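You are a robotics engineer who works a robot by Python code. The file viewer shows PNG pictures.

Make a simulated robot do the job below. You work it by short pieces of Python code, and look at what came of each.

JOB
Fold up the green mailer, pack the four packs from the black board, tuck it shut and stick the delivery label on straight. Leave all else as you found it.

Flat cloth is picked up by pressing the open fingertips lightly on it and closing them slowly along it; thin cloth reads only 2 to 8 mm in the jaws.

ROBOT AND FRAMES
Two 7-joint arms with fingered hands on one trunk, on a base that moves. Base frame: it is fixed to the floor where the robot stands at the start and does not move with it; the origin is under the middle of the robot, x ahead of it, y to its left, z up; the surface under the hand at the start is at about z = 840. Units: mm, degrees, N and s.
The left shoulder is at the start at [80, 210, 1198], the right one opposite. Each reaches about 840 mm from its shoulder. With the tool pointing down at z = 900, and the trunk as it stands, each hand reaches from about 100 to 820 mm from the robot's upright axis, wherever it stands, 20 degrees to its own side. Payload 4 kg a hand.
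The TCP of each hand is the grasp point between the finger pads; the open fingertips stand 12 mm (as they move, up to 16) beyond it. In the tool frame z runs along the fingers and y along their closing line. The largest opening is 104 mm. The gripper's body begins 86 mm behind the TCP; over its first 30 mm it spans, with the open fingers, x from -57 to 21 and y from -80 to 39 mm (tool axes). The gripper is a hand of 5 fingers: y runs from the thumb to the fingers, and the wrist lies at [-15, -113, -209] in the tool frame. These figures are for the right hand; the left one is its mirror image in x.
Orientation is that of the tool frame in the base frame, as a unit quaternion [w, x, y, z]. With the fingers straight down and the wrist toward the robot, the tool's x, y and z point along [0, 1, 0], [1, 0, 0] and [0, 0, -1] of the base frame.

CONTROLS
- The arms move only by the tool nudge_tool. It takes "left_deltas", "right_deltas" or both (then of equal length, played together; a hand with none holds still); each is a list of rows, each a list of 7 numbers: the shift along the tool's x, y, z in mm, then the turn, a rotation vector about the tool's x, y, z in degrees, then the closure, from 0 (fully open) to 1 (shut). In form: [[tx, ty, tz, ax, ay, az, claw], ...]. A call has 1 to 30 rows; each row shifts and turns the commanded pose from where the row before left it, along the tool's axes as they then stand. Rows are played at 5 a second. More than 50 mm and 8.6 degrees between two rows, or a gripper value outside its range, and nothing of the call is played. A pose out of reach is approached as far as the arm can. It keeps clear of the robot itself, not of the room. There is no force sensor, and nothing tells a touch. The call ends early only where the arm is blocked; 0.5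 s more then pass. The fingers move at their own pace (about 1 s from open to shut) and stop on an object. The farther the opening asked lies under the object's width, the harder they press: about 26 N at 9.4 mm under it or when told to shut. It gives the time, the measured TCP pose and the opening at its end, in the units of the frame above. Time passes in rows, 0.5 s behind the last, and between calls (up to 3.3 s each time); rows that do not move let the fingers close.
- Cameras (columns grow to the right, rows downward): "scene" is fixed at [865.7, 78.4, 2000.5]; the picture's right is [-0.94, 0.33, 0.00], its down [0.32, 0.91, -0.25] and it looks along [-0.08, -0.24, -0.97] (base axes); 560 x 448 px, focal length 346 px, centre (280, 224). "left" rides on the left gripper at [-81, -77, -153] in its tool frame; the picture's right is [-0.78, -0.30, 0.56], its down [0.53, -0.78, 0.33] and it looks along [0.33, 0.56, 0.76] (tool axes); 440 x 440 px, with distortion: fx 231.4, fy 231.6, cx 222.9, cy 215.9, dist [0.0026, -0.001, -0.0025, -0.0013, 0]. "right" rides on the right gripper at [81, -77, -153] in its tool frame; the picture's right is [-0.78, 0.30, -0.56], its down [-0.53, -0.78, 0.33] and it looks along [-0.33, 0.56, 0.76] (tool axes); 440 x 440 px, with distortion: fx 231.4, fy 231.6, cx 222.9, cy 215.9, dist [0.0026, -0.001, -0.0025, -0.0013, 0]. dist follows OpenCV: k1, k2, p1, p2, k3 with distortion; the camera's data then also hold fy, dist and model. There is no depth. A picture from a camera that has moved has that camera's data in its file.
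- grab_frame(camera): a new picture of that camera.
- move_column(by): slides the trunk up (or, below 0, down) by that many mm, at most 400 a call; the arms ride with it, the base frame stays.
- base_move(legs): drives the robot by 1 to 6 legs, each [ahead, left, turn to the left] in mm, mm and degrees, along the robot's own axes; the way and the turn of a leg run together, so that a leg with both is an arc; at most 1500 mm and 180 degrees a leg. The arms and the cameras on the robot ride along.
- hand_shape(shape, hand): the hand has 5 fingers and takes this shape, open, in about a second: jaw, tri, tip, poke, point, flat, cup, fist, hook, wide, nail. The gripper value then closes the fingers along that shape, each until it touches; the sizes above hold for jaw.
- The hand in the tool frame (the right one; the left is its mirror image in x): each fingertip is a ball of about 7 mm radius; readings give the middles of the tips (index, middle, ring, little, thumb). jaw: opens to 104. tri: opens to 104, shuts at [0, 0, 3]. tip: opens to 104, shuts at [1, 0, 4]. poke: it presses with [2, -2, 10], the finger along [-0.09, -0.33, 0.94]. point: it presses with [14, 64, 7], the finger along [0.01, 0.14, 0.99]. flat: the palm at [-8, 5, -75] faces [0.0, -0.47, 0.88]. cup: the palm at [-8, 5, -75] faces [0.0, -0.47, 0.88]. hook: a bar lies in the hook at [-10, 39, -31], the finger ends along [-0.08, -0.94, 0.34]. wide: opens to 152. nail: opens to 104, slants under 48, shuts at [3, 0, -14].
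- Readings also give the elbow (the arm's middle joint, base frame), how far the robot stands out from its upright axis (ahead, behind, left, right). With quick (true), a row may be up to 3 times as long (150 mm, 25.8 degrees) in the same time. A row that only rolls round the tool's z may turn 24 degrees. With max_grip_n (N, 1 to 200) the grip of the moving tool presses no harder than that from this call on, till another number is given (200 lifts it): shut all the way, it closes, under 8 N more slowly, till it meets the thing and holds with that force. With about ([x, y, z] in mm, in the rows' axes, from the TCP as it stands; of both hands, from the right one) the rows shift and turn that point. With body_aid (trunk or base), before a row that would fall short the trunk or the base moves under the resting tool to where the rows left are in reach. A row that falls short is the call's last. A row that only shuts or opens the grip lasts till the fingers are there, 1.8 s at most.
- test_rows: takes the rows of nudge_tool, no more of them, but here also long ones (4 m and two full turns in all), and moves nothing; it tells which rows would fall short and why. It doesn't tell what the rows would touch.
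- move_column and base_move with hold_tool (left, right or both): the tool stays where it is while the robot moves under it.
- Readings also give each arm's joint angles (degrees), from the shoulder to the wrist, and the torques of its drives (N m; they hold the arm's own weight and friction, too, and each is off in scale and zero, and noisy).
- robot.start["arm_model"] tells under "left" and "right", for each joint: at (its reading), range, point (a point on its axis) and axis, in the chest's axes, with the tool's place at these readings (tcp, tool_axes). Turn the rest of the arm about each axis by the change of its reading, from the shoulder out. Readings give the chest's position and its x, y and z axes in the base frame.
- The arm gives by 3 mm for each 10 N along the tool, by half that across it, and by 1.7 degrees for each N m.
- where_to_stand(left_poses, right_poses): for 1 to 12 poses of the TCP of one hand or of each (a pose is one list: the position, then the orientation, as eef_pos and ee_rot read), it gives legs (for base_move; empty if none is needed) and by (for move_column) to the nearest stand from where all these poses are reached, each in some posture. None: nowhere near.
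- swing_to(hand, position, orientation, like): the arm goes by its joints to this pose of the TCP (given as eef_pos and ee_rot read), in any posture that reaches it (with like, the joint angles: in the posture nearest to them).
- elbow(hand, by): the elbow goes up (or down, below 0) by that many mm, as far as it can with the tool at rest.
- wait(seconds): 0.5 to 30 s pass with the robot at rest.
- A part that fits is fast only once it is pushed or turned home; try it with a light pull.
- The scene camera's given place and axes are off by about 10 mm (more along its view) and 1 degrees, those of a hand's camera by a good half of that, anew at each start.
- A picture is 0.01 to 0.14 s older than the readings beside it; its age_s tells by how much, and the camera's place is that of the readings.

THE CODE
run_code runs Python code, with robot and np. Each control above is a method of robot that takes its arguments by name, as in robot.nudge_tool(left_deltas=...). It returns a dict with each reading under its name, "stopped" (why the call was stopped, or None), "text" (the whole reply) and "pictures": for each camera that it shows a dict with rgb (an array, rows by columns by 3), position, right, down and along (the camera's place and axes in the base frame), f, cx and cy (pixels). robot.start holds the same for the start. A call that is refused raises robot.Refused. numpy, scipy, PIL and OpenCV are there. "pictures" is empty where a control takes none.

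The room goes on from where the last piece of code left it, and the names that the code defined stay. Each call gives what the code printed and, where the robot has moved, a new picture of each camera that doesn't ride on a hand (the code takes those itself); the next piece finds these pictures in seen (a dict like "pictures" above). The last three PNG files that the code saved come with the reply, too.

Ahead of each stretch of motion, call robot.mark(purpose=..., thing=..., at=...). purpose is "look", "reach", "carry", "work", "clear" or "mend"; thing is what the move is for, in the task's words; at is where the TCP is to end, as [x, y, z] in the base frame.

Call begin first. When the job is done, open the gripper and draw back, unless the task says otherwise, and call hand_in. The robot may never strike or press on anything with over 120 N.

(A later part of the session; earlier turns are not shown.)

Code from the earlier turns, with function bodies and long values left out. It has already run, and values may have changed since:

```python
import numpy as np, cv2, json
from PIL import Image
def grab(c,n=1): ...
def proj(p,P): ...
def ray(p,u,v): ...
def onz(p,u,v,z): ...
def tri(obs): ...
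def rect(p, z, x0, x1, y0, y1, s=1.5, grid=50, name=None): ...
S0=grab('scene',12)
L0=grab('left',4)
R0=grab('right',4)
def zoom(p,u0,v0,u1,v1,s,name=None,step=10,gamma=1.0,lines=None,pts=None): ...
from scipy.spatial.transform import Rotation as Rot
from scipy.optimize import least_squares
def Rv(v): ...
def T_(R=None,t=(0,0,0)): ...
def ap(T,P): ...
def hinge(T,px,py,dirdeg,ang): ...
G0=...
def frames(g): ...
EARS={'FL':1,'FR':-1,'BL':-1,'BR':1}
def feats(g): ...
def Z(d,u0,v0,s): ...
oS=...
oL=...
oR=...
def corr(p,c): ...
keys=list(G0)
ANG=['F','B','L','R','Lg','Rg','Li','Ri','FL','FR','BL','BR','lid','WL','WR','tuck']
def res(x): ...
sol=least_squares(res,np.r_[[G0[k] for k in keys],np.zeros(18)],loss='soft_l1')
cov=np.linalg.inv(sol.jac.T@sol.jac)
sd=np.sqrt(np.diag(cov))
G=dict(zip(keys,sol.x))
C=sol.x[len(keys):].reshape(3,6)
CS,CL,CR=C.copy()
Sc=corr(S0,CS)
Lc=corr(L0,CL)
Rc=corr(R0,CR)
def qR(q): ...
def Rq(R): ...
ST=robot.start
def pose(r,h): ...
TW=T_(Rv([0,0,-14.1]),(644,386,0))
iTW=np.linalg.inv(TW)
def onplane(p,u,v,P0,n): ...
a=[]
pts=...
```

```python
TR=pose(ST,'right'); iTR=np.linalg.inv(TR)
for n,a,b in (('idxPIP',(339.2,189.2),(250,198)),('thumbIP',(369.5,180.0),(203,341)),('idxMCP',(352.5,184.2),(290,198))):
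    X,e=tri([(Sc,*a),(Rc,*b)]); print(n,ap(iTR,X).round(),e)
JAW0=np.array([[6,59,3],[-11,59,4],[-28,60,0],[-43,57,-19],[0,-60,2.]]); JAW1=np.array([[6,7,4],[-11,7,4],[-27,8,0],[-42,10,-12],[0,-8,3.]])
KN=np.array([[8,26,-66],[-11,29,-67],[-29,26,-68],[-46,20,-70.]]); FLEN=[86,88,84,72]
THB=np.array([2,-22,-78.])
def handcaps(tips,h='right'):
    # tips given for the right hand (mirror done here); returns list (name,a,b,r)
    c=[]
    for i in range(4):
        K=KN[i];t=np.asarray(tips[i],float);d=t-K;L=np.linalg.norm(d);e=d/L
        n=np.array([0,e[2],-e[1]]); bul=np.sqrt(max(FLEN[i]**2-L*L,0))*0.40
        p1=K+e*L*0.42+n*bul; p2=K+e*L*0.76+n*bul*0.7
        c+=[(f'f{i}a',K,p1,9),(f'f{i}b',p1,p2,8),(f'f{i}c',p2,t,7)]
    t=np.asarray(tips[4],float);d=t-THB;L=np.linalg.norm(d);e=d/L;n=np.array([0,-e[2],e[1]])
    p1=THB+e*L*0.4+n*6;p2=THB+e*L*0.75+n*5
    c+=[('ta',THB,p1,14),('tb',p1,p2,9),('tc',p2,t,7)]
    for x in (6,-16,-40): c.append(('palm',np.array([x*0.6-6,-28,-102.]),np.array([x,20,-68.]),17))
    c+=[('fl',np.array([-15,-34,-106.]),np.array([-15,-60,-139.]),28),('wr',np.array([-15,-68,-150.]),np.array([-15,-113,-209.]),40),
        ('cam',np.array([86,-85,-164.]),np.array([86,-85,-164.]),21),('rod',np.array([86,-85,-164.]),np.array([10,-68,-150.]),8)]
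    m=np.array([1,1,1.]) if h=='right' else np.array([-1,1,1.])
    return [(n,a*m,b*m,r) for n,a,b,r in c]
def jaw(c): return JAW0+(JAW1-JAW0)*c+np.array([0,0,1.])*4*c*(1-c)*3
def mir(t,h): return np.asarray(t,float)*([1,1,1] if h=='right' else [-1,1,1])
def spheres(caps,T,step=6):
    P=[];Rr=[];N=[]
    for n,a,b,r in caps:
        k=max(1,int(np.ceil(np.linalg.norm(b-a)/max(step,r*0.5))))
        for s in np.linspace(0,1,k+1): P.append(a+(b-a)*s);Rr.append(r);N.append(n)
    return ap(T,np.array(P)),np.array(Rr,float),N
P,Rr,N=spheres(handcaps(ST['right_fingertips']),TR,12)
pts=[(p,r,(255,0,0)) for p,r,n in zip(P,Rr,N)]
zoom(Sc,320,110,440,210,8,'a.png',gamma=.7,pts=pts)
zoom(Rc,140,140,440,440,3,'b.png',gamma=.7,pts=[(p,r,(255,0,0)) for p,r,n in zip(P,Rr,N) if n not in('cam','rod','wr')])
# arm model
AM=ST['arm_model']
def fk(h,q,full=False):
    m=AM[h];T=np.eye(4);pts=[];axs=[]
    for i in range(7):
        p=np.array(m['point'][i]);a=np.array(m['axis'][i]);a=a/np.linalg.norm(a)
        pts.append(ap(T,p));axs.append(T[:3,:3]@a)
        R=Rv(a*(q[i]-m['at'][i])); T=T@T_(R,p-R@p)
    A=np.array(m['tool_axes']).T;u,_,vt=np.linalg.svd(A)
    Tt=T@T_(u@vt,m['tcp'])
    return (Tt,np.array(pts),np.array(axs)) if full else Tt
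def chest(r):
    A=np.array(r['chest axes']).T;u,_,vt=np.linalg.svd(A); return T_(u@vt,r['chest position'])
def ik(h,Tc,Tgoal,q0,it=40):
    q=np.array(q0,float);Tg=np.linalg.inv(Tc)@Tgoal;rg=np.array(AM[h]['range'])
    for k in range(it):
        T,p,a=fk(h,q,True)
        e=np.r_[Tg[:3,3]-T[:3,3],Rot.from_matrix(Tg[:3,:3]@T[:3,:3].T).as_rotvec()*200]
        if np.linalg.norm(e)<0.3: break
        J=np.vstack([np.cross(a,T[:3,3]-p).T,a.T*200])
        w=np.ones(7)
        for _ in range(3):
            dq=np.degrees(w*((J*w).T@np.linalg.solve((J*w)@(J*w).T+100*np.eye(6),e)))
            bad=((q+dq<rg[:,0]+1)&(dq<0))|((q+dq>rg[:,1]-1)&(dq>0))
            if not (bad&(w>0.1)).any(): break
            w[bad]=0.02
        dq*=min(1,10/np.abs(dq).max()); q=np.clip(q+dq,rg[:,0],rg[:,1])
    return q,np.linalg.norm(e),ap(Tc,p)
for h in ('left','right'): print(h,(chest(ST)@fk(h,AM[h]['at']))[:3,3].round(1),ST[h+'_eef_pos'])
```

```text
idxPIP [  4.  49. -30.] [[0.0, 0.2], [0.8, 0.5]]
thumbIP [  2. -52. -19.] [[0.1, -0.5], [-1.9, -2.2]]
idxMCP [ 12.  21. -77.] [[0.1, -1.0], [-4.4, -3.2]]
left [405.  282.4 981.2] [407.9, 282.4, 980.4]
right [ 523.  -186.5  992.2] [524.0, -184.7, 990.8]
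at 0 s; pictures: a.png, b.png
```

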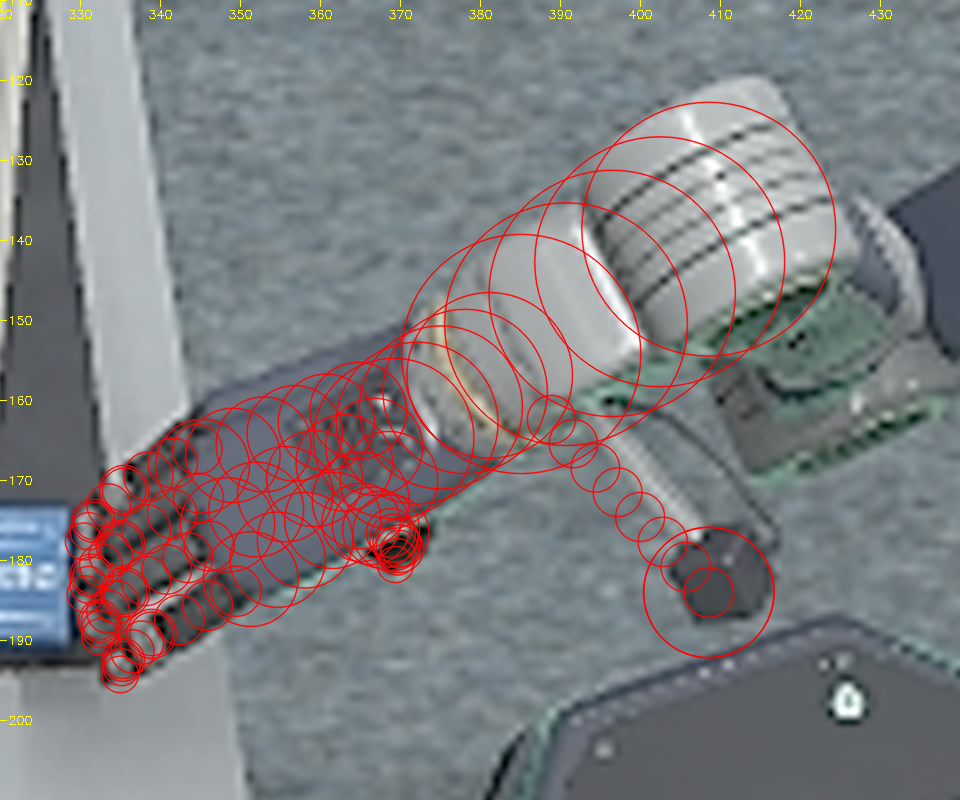

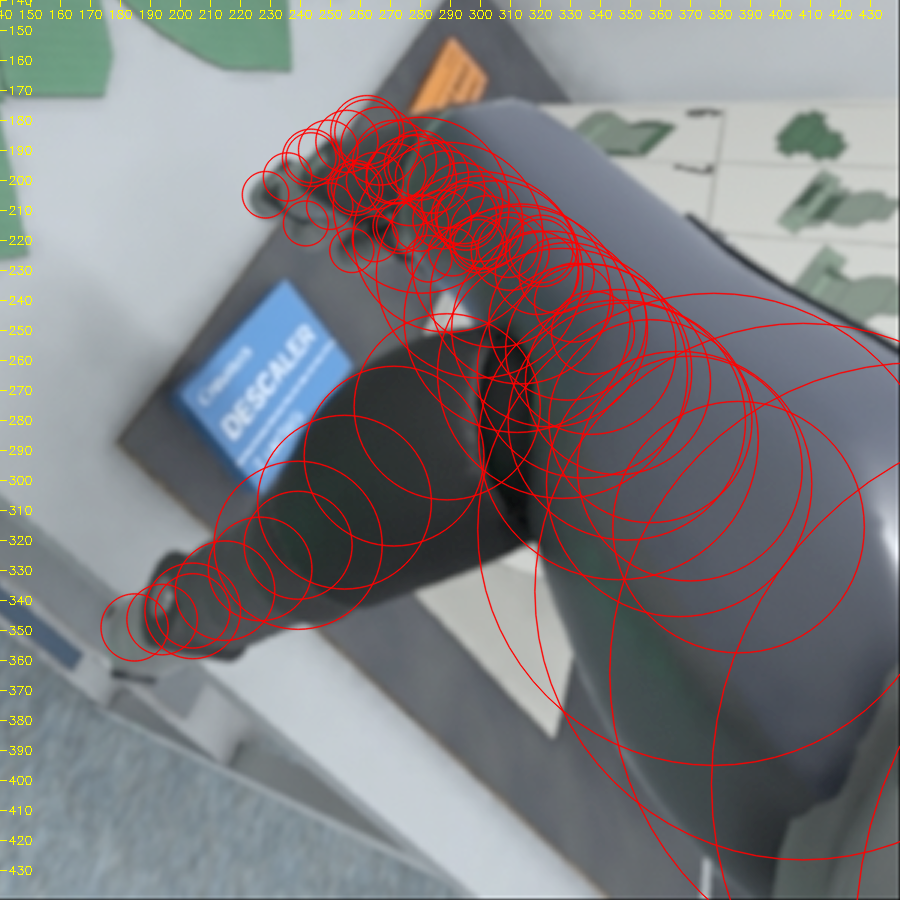

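```python
from scipy.spatial.transform import Slerp
from scipy.interpolate import CubicSpline, PchipInterpolator
KN=np.array([[8,21,-73],[-11,23,-74],[-29,21,-75],[-46,17,-78.]]); FLEN=[91,93,89,79]; THB=np.array([4,-26,-82.])
def handcaps(tips,h='right'):
    c=[]
    for i in range(4):
        K=KN[i];t=np.asarray(tips[i],float);d=t-K;L=np.linalg.norm(d);e=d/L
        n=np.array([0,e[2],-e[1]]); bul=np.sqrt(max(FLEN[i]**2-L*L,0))*0.33
        p1=K+e*L*0.42+n*bul; p2=K+e*L*0.76+n*bul*0.7
        c+=[(f'f{i}a',K,p1,9),(f'f{i}b',p1,p2,8),(f'f{i}c',p2,t,7)]
    t=np.asarray(tips[4],float);d=t-THB;L=np.linalg.norm(d);e=d/L;n=np.array([0,-e[2],e[1]])
    p1=THB+e*L*0.4+n*4;p2=THB+e*L*0.75+n*3
    c+=[('ta',THB,p1,14),('tb',p1,p2,9),('tc',p2,t,7)]
    for x in (3,-17,-39): c.append(('palm',np.array([x*0.6-6,-30,-110.]),np.array([x,19,-80.]),19))
    c+=[('fl',np.array([-15,-38,-112.]),np.array([-15,-60,-139.]),29),('wr',np.array([-15,-80,-166.]),np.array([-15,-113,-209.]),42),
        ('cam',np.array([86,-85,-164.]),np.array([86,-85,-164.]),21),('rod',np.array([86,-85,-164.]),np.array([10,-68,-150.]),8)]
    m=np.array([1,1,1.]) if h=='right' else np.array([-1,1,1.])
    return [(n,a*m,b*m,r) for n,a,b,r in c]
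def jaw(c): return JAW0+(JAW1-JAW0)*c+np.array([0,0,1.])*4*c*(1-c)*3
FLAT=np.array([[10,101,-30],[-11,105,-30],[-31,100,-33],[-53,86,-41],[42,30,-20.]])
TZ=841.
def polys(g):
    a,b=g['a'],g['b'];P={}
    def rc(x0,x1,w): return [(x0,-w),(x1,-w),(x1,w),(x0,w)]
    P['base']=rc(-b,b,a);P['F']=rc(0,g['Hf'],g['ae']);P['B']=rc(0,g['Hb'],g['ae']);P['lid']=rc(0,g['Ll'],g['al'])
    t=g['al']-4;P['tuck']=[(0,-t),(g['Lt']-14,-t),(g['Lt']-4,-t+4),(g['Lt'],-t+14),(g['Lt'],t-14),(g['Lt']-4,t-4),(g['Lt']-14,t),(0,t)]
    for s,sg in (('L',1),('R',-1)):
        P[s]=rc(0,g['Hs'],b-1);P[s+'g']=rc(0,g['g'],g['wi']);P[s+'i']=rc(0,g['Hi'],g['wi'])
        P['W'+s]=[(x,-sg*y) for x,y in [(0,3),(14,8),(32,22),(50,43),(g['Lw'],g['xw0']),(g['Lw'],g['xw1']),(0,g['Ll']-5)]]
    for k,y in EARS.items(): P[k]=[(0,y*g['he0']),(g['Le'],y*g['he0']),(g['Le'],y*g['he']),(g['Lc'],y*g['hc']),(0,y*(g['hc']+3))]
    return {k:np.array(v,float) for k,v in P.items()}
def boxlines(g,col=(255,0,0),only=None):
    T=frames(g);return [(ap(T[k],np.c_[np.vstack([v,v[:1]]),np.zeros(len(v)+1)]),col) for k,v in polys(g).items() if only is None or k in only]
def dpoly(Q,V):
    A=V;B=np.roll(V,-1,0);E=B-A
    D=Q[:,None,:2]-A[None];t=np.clip((D*E).sum(-1)/(E*E).sum(-1),0,1)
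    d=np.linalg.norm(D-t[...,None]*E,axis=-1).min(1)
    cr=E[None,:,0]*D[...,1]-E[None,:,1]*D[...,0]
    ins=(cr>=0).all(1)|(cr<=0).all(1); d[ins]=0
    return np.hypot(d,np.maximum(np.abs(Q[:,2]+1.5)-1.5,0))
def clear(h,T,tips,g,thr=8):
    P,Rr,N=spheres(handcaps(tips,h),T);out={}
    if g is not None:
        F=frames(g)
        for k,V in polys(g).items():
            d=dpoly(ap(np.linalg.inv(F[k]),P),V)-Rr;i=d.argmin()
            if d[i]<thr: out[k]=(N[i],round(d[i],1))
    W=ap(iTW,P)
    d=np.hypot(np.maximum(-W[:,0],0),np.maximum(W[:,2]-TZ,0)+np.maximum(TZ-30-W[:,2],0))-Rr;i=d.argmin()
    if d[i]<thr: out['table']=(N[i],round(d[i],1))
    d=-W[:,1]-Rr;i=d.argmin()
    if d[i]<40: out['wall']=(N[i],round(d[i],1))
    return out
def hh(TL,tl,TR_,tr):
    P,Rr,N=spheres(handcaps(tl,'left'),TL,10);Q,Rs,M=spheres(handcaps(tr,'right'),TR_,10)
    d=np.linalg.norm(P[:,None]-Q[None],axis=-1)-Rr[:,None]-Rs[None];i,j=np.unravel_index(d.argmin(),d.shape)
    return N[i],M[j],round(d[i,j])
RD=np.array([[0,1,0],[1,0,0],[0,0,-1.]]).T
def ori(yaw,pitch=0,roll=0): return Rv([0,0,yaw])@Rv([roll,0,0])@Rv([0,-pitch,0])@RD
def at(R,target,pt=(0,0,0)): return T_(R,np.asarray(target,float)-R@np.asarray(pt,float))
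def bx(X,Y,z,g=None):
    g=g or G; p=ap(T_(Rv([0,0,g['psi']]),(g['X'],g['Y'],0)),[X,Y,0]); p[2]=TZ+z; return p
def tobx(P,g=None):
    g=g or G; return ap(np.linalg.inv(T_(Rv([0,0,g['psi']]),(g['X'],g['Y'],TZ))),P)
CMD={h:pose(ST,h) for h in ('left','right')}; CLO={'left':0.,'right':0.}; LAST=ST; LOG=[]
def spline(wps,mm=30,deg=6,n=None,ease=True,pt=(0,0,0),dc=0.2):
    # wps: [(T,c),...] incl. start -> rows' poses (without start)
    pt=np.asarray(pt,float)
    P=np.array([ap(T,pt) for T,c in wps]);Rs=Rot.from_matrix([T[:3,:3] for T,c in wps]);cs=np.array([c for T,c in wps],float)
    seg=[max(np.linalg.norm(P[i+1]-P[i])/mm,np.linalg.norm(wps[i+1][0][:3,3]-wps[i][0][:3,3])/mm,np.degrees((Rs[i].inv()*Rs[i+1]).magnitude())/deg,abs(cs[i+1]-cs[i])/dc,0.05) for i in range(len(P)-1)]
    s=np.r_[0,np.cumsum(seg)];L=s[-1]
    if n is None: n=max(1,int(np.ceil(L+(1.5 if ease and L>2 else 0))))
    if ease and n>3:
        w=np.ones(n);w[0]=w[-1]=0.45
        if n>6: w[1]=w[-2]=0.85
        t=np.cumsum(w)/w.sum()*L
    else: t=np.arange(1,n+1)/n*L
    t=np.clip(t,0,L)
    Pi=PchipInterpolator(s,P)(t) if len(P)>2 else np.array([P[0]+(P[1]-P[0])*x/L for x in t])
    Ri=Slerp(s,Rs)(t).as_matrix();ci=np.interp(t,s,cs)
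    return [(at(Ri[i],Pi[i],pt),float(ci[i])) for i in range(n)]
def path(h,wps,**k):
    out=[(CMD[h],CLO[h])]
    for w in wps: out.append(w if isinstance(w,tuple) else (w,out[-1][1]))
    return spline(out,**k)
def torows(T0,p):
    rows=[]
    for T,c in p:
        D=np.linalg.inv(T0)@T; rows.append([*D[:3,3].tolist(),*np.degrees(Rot.from_matrix(D[:3,:3]).as_rotvec()).tolist(),float(np.clip(c,0,1))]);T0=T
    return rows
def err(r,h):
    T=pose(r,h);return (T[:3,3]-CMD[h][:3,3]).round(1),np.degrees(Rot.from_matrix(T[:3,:3]@CMD[h][:3,:3].T).as_rotvec()).round(1)
def show(r,hs=('left','right')):
    for h in hs:
        e=err(r,h);print(h,'tcp',r[h+'_eef_pos'],'err',e[0],e[1],'gap',r[h+'_finger_gap'],'q',np.round(r[h+'_joint angles']).astype(int).tolist(),'elbW',ap(iTW,r[h+'_elbow']).round())
def play(L=None,R=None,quiet=False,**kw):
    global LAST
    ps={h:list(p) for h,p in (('left',L),('right',R)) if p}
    n=max(len(p) for p in ps.values())
    for h in ps: ps[h]+= [ps[h][-1]]*(n-len(ps[h]))
    k=int(np.ceil(n/30));sz=int(np.ceil(n/k))
    for i in range(0,n,sz):
        args={h+'_deltas':torows(CMD[h],p[i:i+sz]) for h,p in ps.items()}
        r=robot.nudge_tool(**args,**kw);LAST=r
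        for h,p in ps.items(): CMD[h],CLO[h]=p[i:i+sz][-1]
        if r['stopped'] or 'short' in r['text']:
            print('STOPPED',r['stopped'],[l for l in r['text'].split('\n') if not l.startswith(('left_','right_','chest','trunk','robot x','stands','clock'))]);show(r);raise RuntimeError('stopped')
    if not quiet: show(r,ps)
    return r
def test(L=None,R=None):
    ps={h:list(p) for h,p in (('left',L),('right',R)) if p}
    n=max(len(p) for p in ps.values())
    for h in ps:
        ps[h]+= [ps[h][-1]]*(n-len(ps[h]))
        if n>30: ps[h]=[ps[h][i] for i in np.linspace(0,n-1,30).round().astype(int)]
    r=robot.test_rows(**{h+'_deltas':torows(CMD[h],p) for h,p in ps.items()});print('TEST',r['text'][:700])
def armcheck(h,p,q=None,Tc=None,every=3):
    q=q if q is not None else LAST[h+'_joint angles'];Tc=Tc if Tc is not None else chest(LAST)
    for i,(T,c) in enumerate(p):
        q,e,pts=ik(h,Tc,T,q)
        if i%every==0 or i==len(p)-1: print(i,np.round(q).astype(int).tolist(),round(e,1),'elbW',ap(iTW,pts[3]).round(),'wrW',ap(iTW,pts[5]).round())
    return q
def tipsof(h,r=None):
    r=r or LAST; return mir(r[h+'_fingertips'],h)
for k in ANG: G[k]=0.
psi=G['psi']
cL=0.35; thL=mir(jaw(cL)[4],'left')
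RLl=ori(-25,45)
TL_hover=at(RLl,bx(-115,-268,25),thL); TL_under=at(RLl,bx(-62,-252,-24),thL)
RRw=ori(psi+85,0)
TR_hover=at(RRw,bx(232,-215,40),FLAT[0]); TR_under=at(RRw,bx(235,-148,10),FLAT[0])
pL=path('left',[(at(ori(-15,25),[440,130,930]),0.2),(TL_hover,cL)]);pR=path('right',[TR_hover])
print(len(pL),len(pR));armcheck('left',pL);armcheck('right',pR);test(pL,pR)
print(clear('left',TL_hover,jaw(cL),G),clear('left',TL_under,jaw(cL),G),clear('right',TR_hover,FLAT,G),hh(TL_under,jaw(cL),TR_under,FLAT))
print([clear('left',T,jaw(c),G,20) for T,c in pL])
# sheet corners
for n,(u,v) in dict(bl=(199.5,168),br=(319.5,163)).items(): print(n,ap(iTW,onz(Sc,u,v,848)).round())
```

```text
13 10
0 [29, 22, -10, 129, 18, -112, -8] 0.0 elbW [-439. -242.  912.] wrW [-320. -180. 1181.]
3 [24, 2, -15, 133, 14, -86, -11] 0.0 elbW [-512. -308.  898.] wrW [-329. -236. 1125.]
6 [17, -12, -22, 129, 10, -56, -15] 0.0 elbW [-575. -343.  908.] wrW [-325. -286. 1065.]
9 [13, -13, -29, 117, 7, -32, -13] 0.0 elbW [-583. -338.  910.] wrW [-299. -333. 1009.]
12 [12, -8, -36, 105, 3, -17, -8] 0.1 elbW [-559. -323.  903.] wrW [-268. -366.  967.]
0 [5, 37, -6, 104, 4, -104, 2] 0.0 elbW [-237. -691.  948.] wrW [ -73. -632. 1193.]
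3 [11, 38, -4, 89, 15, -92, -16] 0.0 elbW [-232. -708.  950.] wrW [  -6. -677. 1147.]
6 [16, 45, -3, 66, 25, -82, -38] 0.0 elbW [-204. -724.  972.] wrW [  69. -721. 1098.]
9 [19, 55, -2, 40, 32, -74, -57] 0.0 elbW [-167. -735. 1011.] wrW [ 129. -751. 1060.]
TEST every row is in reach
left fingertips at the last pose, as now bent (base frame): [[530.0, -37.0, 939.0], [538.0, -22.0, 939.0], [543.0, -6.0, 942.0], [536.0, 14.0, 954.0], [457.0, 4.0, 857.0]]
right fingertips at the last pose, as now bent (base frame): [[711.0, -256.0, 850.0], [722.0, -269.0, 849.0], [732.0, -282.0, 853.0], [739.0, -296.0, 872.0], [621.0, -331.0, 850.0]]
{} {'Ri': ('tb', np.float64(-3.7))} {} ('f0b', 'cam', 175)
[{}, {}, {}, {}, {}, {}, {}, {}, {}, {}, {}, {}, {}]
bl [ 513. -749.  848.]
br [  88. -729.  848.]
at 0 s; pictures: scene
```

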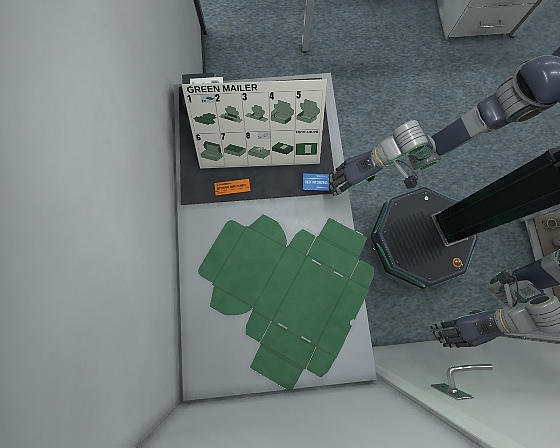

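```python
bl=onz(Sc,199.5,168,850);br=onz(Sc,319.5,163,850);Lb=np.linalg.norm(bl-br)
for z in (1000,1040,1060,1080,1100,1120):
    tl=onz(Sc,181,83.5,z);tr_=onz(Sc,326.5,78.5,z)
    print(z,ap(iTW,tl).round(),ap(iTW,tr_).round(),round(np.linalg.norm(tl-tr_)),round(Lb),proj(Rc,(tl+bl)/2).round())
```

```text
1000 [ 532. -983. 1000.] [  55. -960. 1000.] 478 425 [373. 196.]
1040 [ 522. -953. 1040.] [  64. -931. 1040.] 458 425 [378. 189.]
1060 [ 517. -938. 1060.] [  69. -917. 1060.] 449 425 [380. 186.]
1080 [ 512. -923. 1080.] [  73. -902. 1080.] 439 425 [383. 182.]
1100 [ 507. -908. 1100.] [  78. -888. 1100.] 429 425 [386. 178.]
1120 [ 502. -894. 1120.] [  83. -873. 1120.] 420 425 [389. 174.]
at 0 s; pictures: none, as the robot has not moved
```

```python
SH=np.array([bl,br,onz(Sc,326.5,78.5,1110),onz(Sc,181,83.5,1110)])
e1=(br-bl)/Lb;n_=np.cross(e1,SH[3]-bl);n_/=np.linalg.norm(n_);TSH=T_(np.stack([e1,np.cross(n_,e1),n_],1),bl);SHV=ap(np.linalg.inv(TSH),SH)[:,:2]
_clear=clear
def clear(h,T,tips,g,thr=8):
    o=_clear(h,T,tips,g,thr);P,Rr,N=spheres(handcaps(tips,h),T)
    d=dpoly(ap(np.linalg.inv(TSH),P),SHV)-Rr;i=d.argmin()
    if d[i]<40:o['sheet']=(N[i],round(d[i],1))
    return {k:(a,float(b)) for k,(a,b) in o.items()}
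RRw=ori(psi+78,0)
TR_hover=at(RRw,bx(228,-212,42),FLAT[0])
pR=path('right',[TR_hover]);print([clear('right',T,FLAT,G) for T,c in pR])
robot.mark(purpose='reach',thing='green mailer: side flap (left hand) and lid wing (right hand)',at=TL_hover[:3,3].round().tolist())
r=robot.hand_shape(shape='flat',hand='right');print(r['right_fingertips'],r['right_finger_gap'])
r=play(pL,pR)
print(r['left_fingertips'],r['right_fingertips'])
L1=grab('left',3);R1=grab('right',3);ST1=r
zoom(corr(L1,CL),0,0,440,440,2.6,'a.png',step=20,gamma=.8,lines=boxlines(G))
zoom(corr(R1,CR),0,0,440,440,2.6,'b.png',step=20,gamma=.8,lines=boxlines(G))
```

```text
[{}, {}, {}, {}, {}, {}, {}, {}, {}]
[[11.0, 94.6, -22.2], [-11.0, 104.1, -17.6], [-31.9, 95.1, -20.8], [-53.7, 72.9, -32.5], [48.2, 51.0, -45.3]] 0.3
left tcp [495.2, -13.4, 899.3] err [0.1 0.2 0.2] [-0.1  0.1  0.2] gap 68.8 q [11, -8, -35, 105, 2, -17, -7] elbW [-560. -324.  903.]
right tcp [660.4, -281.0, 855.1] err [ 0.6 -1.4  2.1] [-0.2 -0.1  0.1] gap 0.3 q [17, 50, -2, 52, 28, -75, -46] elbW [-185. -726.  989.]
[[-6.7, 39.8, 4.3], [10.5, 40.4, 3.6], [27.7, 42.4, 0.8], [41.6, 43.7, -12.9], [0.5, -41.1, 3.4]] [[10.7, 93.1, -20.8], [-9.9, 106.3, -19.6], [-32.0, 97.1, -24.3], [-54.5, 76.0, -35.9], [42.7, 56.0, -46.6]]
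at 5 s; pictures: scene, a.png, b.png
```

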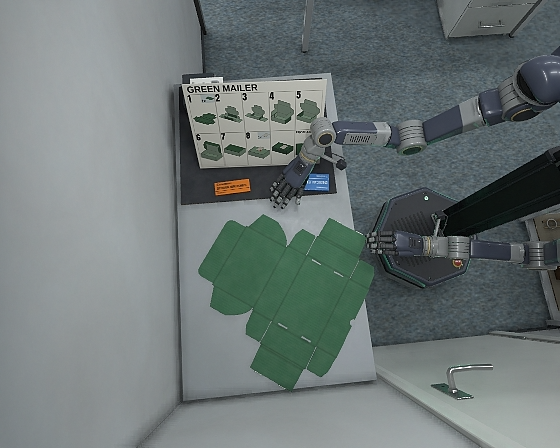

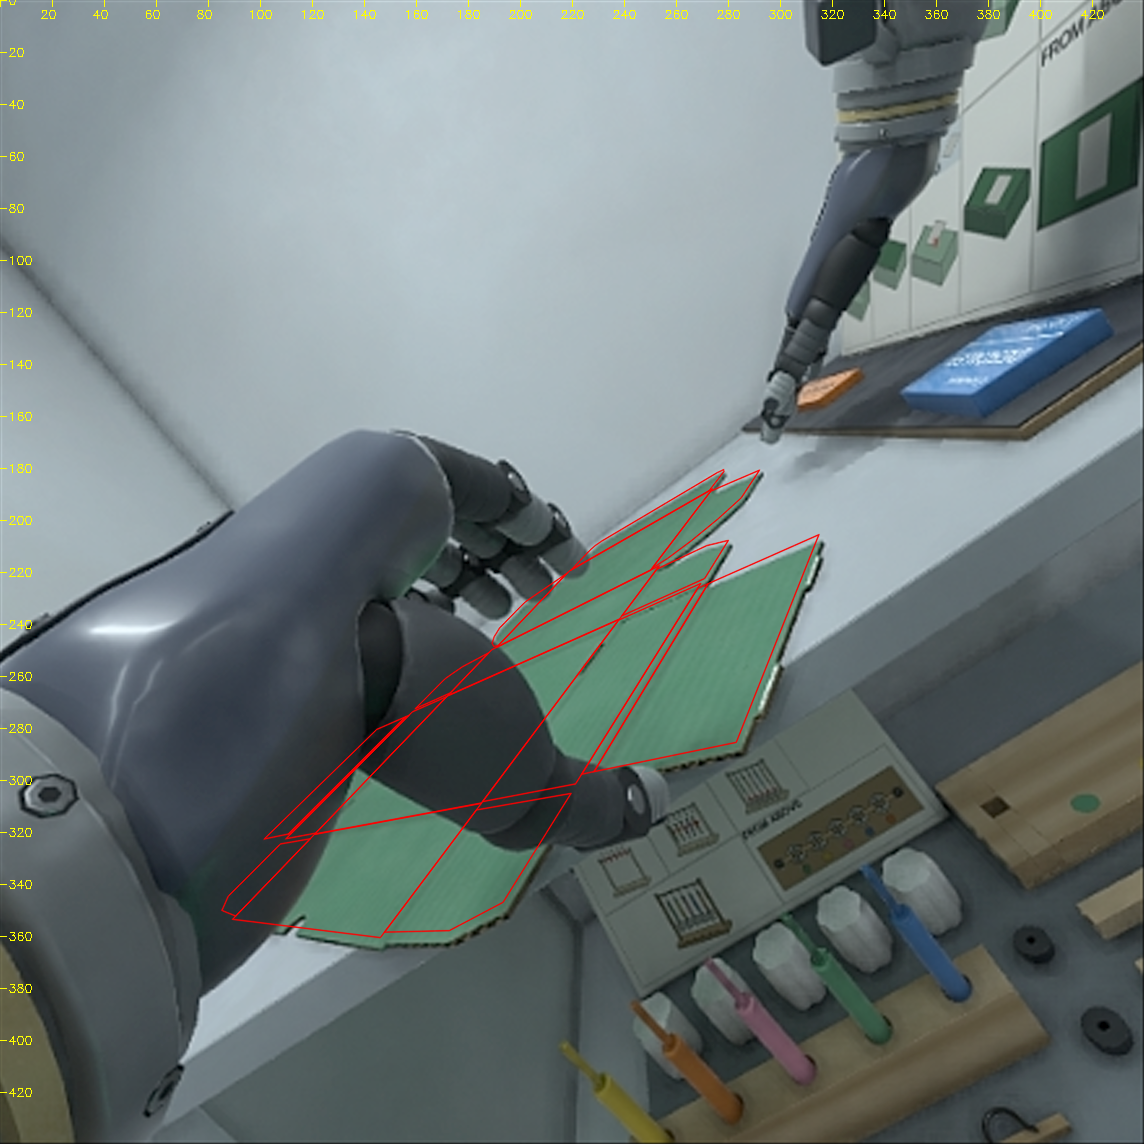

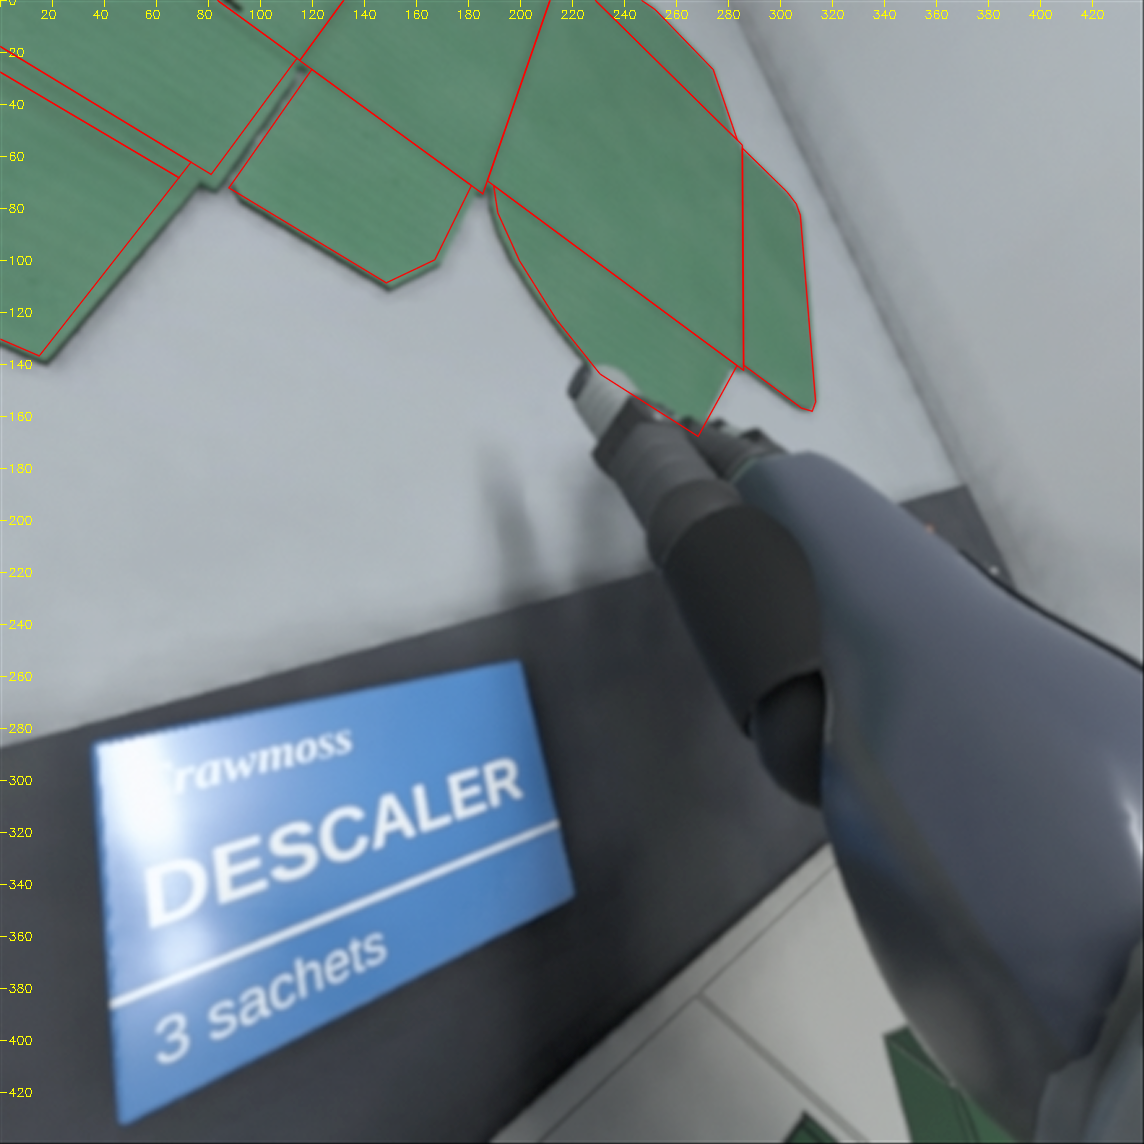

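```python
FLAT=np.array([[11,93.5,-21.5],[-10.5,105,-19],[-32,96,-23],[-54,75,-34],[45,54,-46.]])
zoom(L1,100,165,330,380,5.5,'a.png',gamma=.8)
zoom(R1,0,0,330,190,4.2,'b.png',gamma=.8)
```

```text
at 5 s; pictures: a.png, b.png
```

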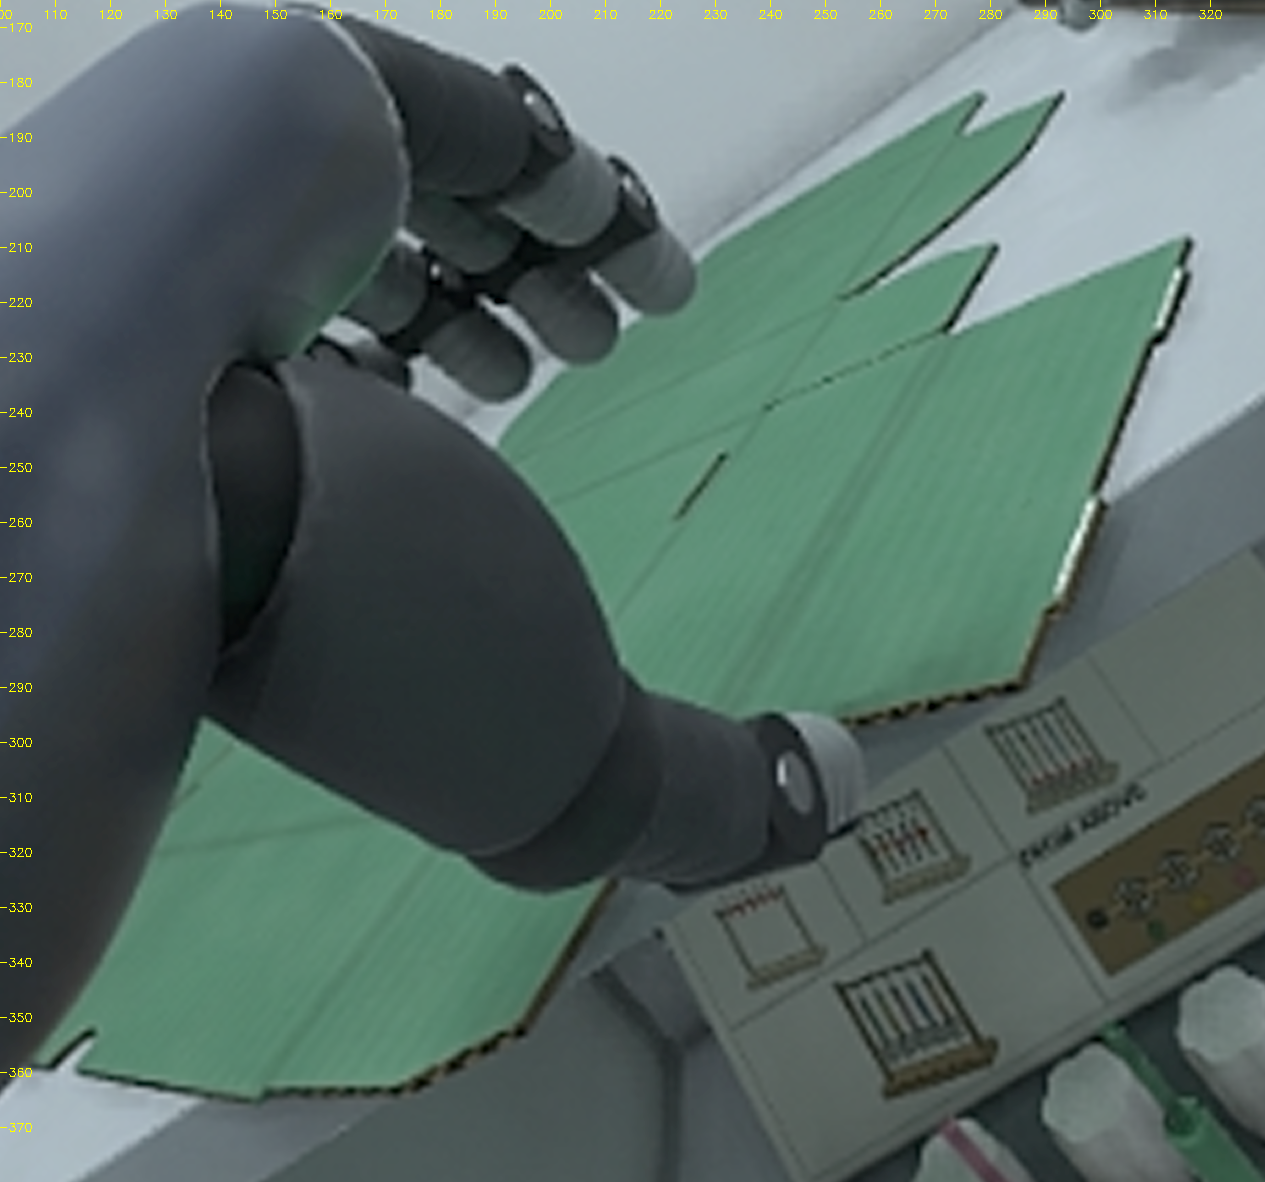

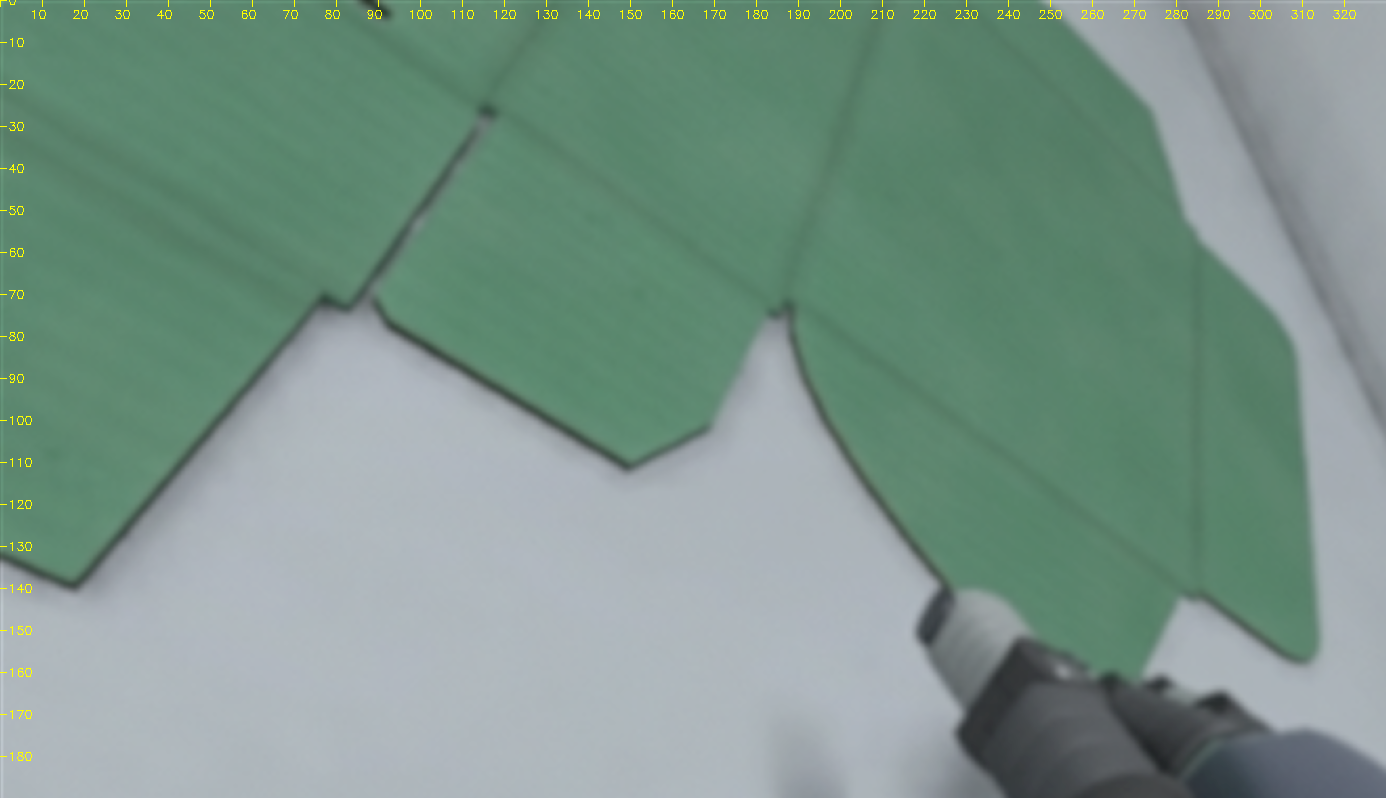

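```python
oL1=Z(dict(ioBR=(1186,237),ioFR=(1017,678),e1FR=(518,1022),e2FR=(400,1083),ftR=(262,1093),nR=(80,1066),e1BR=(992,243),w1R=(1059,91),w0R=(1022,155),slotBR=(704,487),cBR=(762,405)),100,165,5.5)
oR1=Z(dict(ioBR=(74,579),irBR=(320,290),cBR=(484,100),e1BR=(629,461),e2BR=(708,425),lrR=(790,296),lfR=(1198,591),lfL=(1198,240),w1L=(1152,110)),0,0,4.2)
tipL1=Z({0:(661,281),1:(585,331),2:(497,369)},100,165,5.5)
def campose(p): return p
sets=[(S0,oS,0,.4),(L0,oL,1,.7),(R0,oR,2,.8),(L1,oL1,1,.6),(R1,oR1,2,.7)]
def res(x):
    g=dict(zip(keys,x[:len(keys)])); c=x[len(keys):len(keys)+18].reshape(3,6); e=x[len(keys)+18:].reshape(-1,6); f=feats(g); r=[]
    for j,(p,o,ci,sig) in enumerate(sets):
        q=corr(p,c[ci]+(e[j-1] if j else 0))
        r+= [((proj(q,f[k])-o[k])/sig) for k in o]
    q=corr(L1,c[1]+e[2]);tp=ap(pose(ST1,'left'),ST1['left_fingertips'])
    r+=[(proj(q,tp[k])-tipL1[k])/1.5 for k in tipL1]
    r.append(c[0]/[7,7,14,.7,.7,.7]); r.append(c[1]/[4,4,6,.4,.4,.4]); r.append(c[2]/[4,4,6,.4,.4,.4]); r.append((e/[.7,.7,.7,.15,.15,.15]).ravel())
    r.append([(g['Z']-842)/8,(g['g']-8)/1.5,(g['Lt']-62)/1]); r.append([(g[k])/0.7 for k in ANG])
    return np.concatenate(r)
sol=least_squares(res,np.r_[[G[k] for k in keys],C.ravel(),np.zeros(24)],loss='soft_l1')
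sd=np.sqrt(np.diag(np.linalg.inv(sol.jac.T@sol.jac)))
G=dict(zip(keys,sol.x)); C=sol.x[len(keys):len(keys)+18].reshape(3,6);CS,CL,CR=C.copy()
print(' '.join(f'{k}={G[k]:.1f}({s:.1f})' for k,s in zip(keys,sd) if k not in ANG)); print(C.round(2)); print(np.sqrt(np.mean(sol.fun**2)))
Sc=corr(S0,CS)
for n,(u,v) in dict(tFL=(376.2,379.5),tBL=(183,400.5),tFR=(330.3,72.7),tBR=(173.3,84)).items(): print(n,ap(iTW,onz(Sc,u,v,G['Z']-2)).round(1))
print([ap(iTW,onz(corr(L1,CL),100+u/5.5,165+v/5.5,G['Z']-2)).round(1) for u,v in ((1262,398),(1115,495),(75,1178))])
```

```text
X=748.7(2.2) Y=91.9(1.3) Z=843.7(1.2) psi=-48.2(0.2) a=120.6(0.9) b=79.9(0.6) Hf=70.4(0.7) Hb=73.6(0.9) Hs=71.6(1.8) g=8.0(1.5) Hi=73.1(0.9) wi=73.7(0.5) ae=120.4(1.0) Le=73.6(0.8) he=53.8(0.6) he0=4.5(0.7) Lc=50.3(0.9) hc=65.7(0.7) al=110.6(0.8) Ll=153.6(1.3) Lw=64.6(0.9) xw1=123.5(1.2) xw0=67.3(1.1) Lt=62.0(1.0) sy=116.4(0.7) sx=41.9(0.4) wn=11.3(0.8)
[[ 0.84  4.38  7.53 -0.86  0.75  0.2 ]
 [-1.79  2.94 -2.99  0.06  0.05  0.4 ]
 [ 3.33 -4.06  9.06  0.07  0.6  -0.06]]
0.9331227113855349
tFL [2.000e-01 9.000e-01 8.417e+02]
tBL [595.    1.4 841.7]
tFR [-9.0000e-01 -1.0968e+03  8.4170e+02]
tBR [  598.2 -1099.9   841.7]
[array([  -6.4, -505.6,  841.7]), array([  -6.1, -475. ,  841.7]), array([  -4.1, -213.8,  841.7])]
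at 5 s; pictures: none, as the robot has not moved
```

```python
TZ=841.7
for k in ANG: G[k]=0.
psi=G['psi'];thL=np.array([0.5,-41,3.4])
pL=path('left',[at(RLl,bx(-104,-262,-20),thL),at(RLl,bx(-85,-258,-31),thL),at(RLl,bx(-63,-255,-28),thL)],mm=16,pt=thL)
print([clear('left',T,jaw(c),G) for T,c in pL])
Tup=at(RLl,bx(-60,-246,40),thL)
pL2=spline([pL[-1],(at(RLl,bx(-62,-254,0),thL),cL),(Tup,cL)],mm=11,pt=thL)
robot.mark(purpose='work',thing='green mailer: lift its right side off the table',at=Tup[:3,3].round().tolist())
r=play(pL+pL2)
def cams(n=2): return corr(grab('scene',n),CS),corr(grab('left',n),CL),corr(grab('right',n),CR)
def views(g=None,name='a.png',sbox=(180,180,400,400),lines=None,gam=.8,k=1.0):
    global Sx,Lx,Rx
    Sx,Lx,Rx=cams(); ln=(boxlines(g) if g else [])+(lines or [])
    a=zoom(Lx,0,0,440,440,2*k,step=40,gamma=gam,lines=ln);b=zoom(Rx,0,0,440,440,2*k,step=40,gamma=gam,lines=ln)
    Image.fromarray(np.hstack([a,b])).save(name)
    zoom(Sx,*sbox,4.4*k,'s.png',step=20,gamma=gam,lines=ln)
views(G)
```

```text
[{}, {}, {}, {}, {}, {}, {'Ri': ('tb', 6.0)}, {'Ri': ('tb', -0.6)}]
left tcp [547.7, -38.0, 914.4] err [-1.5  1.1  1.3] [-0.3  0.1  0.1] gap 68.7 q [32, 13, -69, 97, -24, -24, 37] elbW [-476. -250.  900.]
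at 9 s; pictures: scene, a.png, s.png
```

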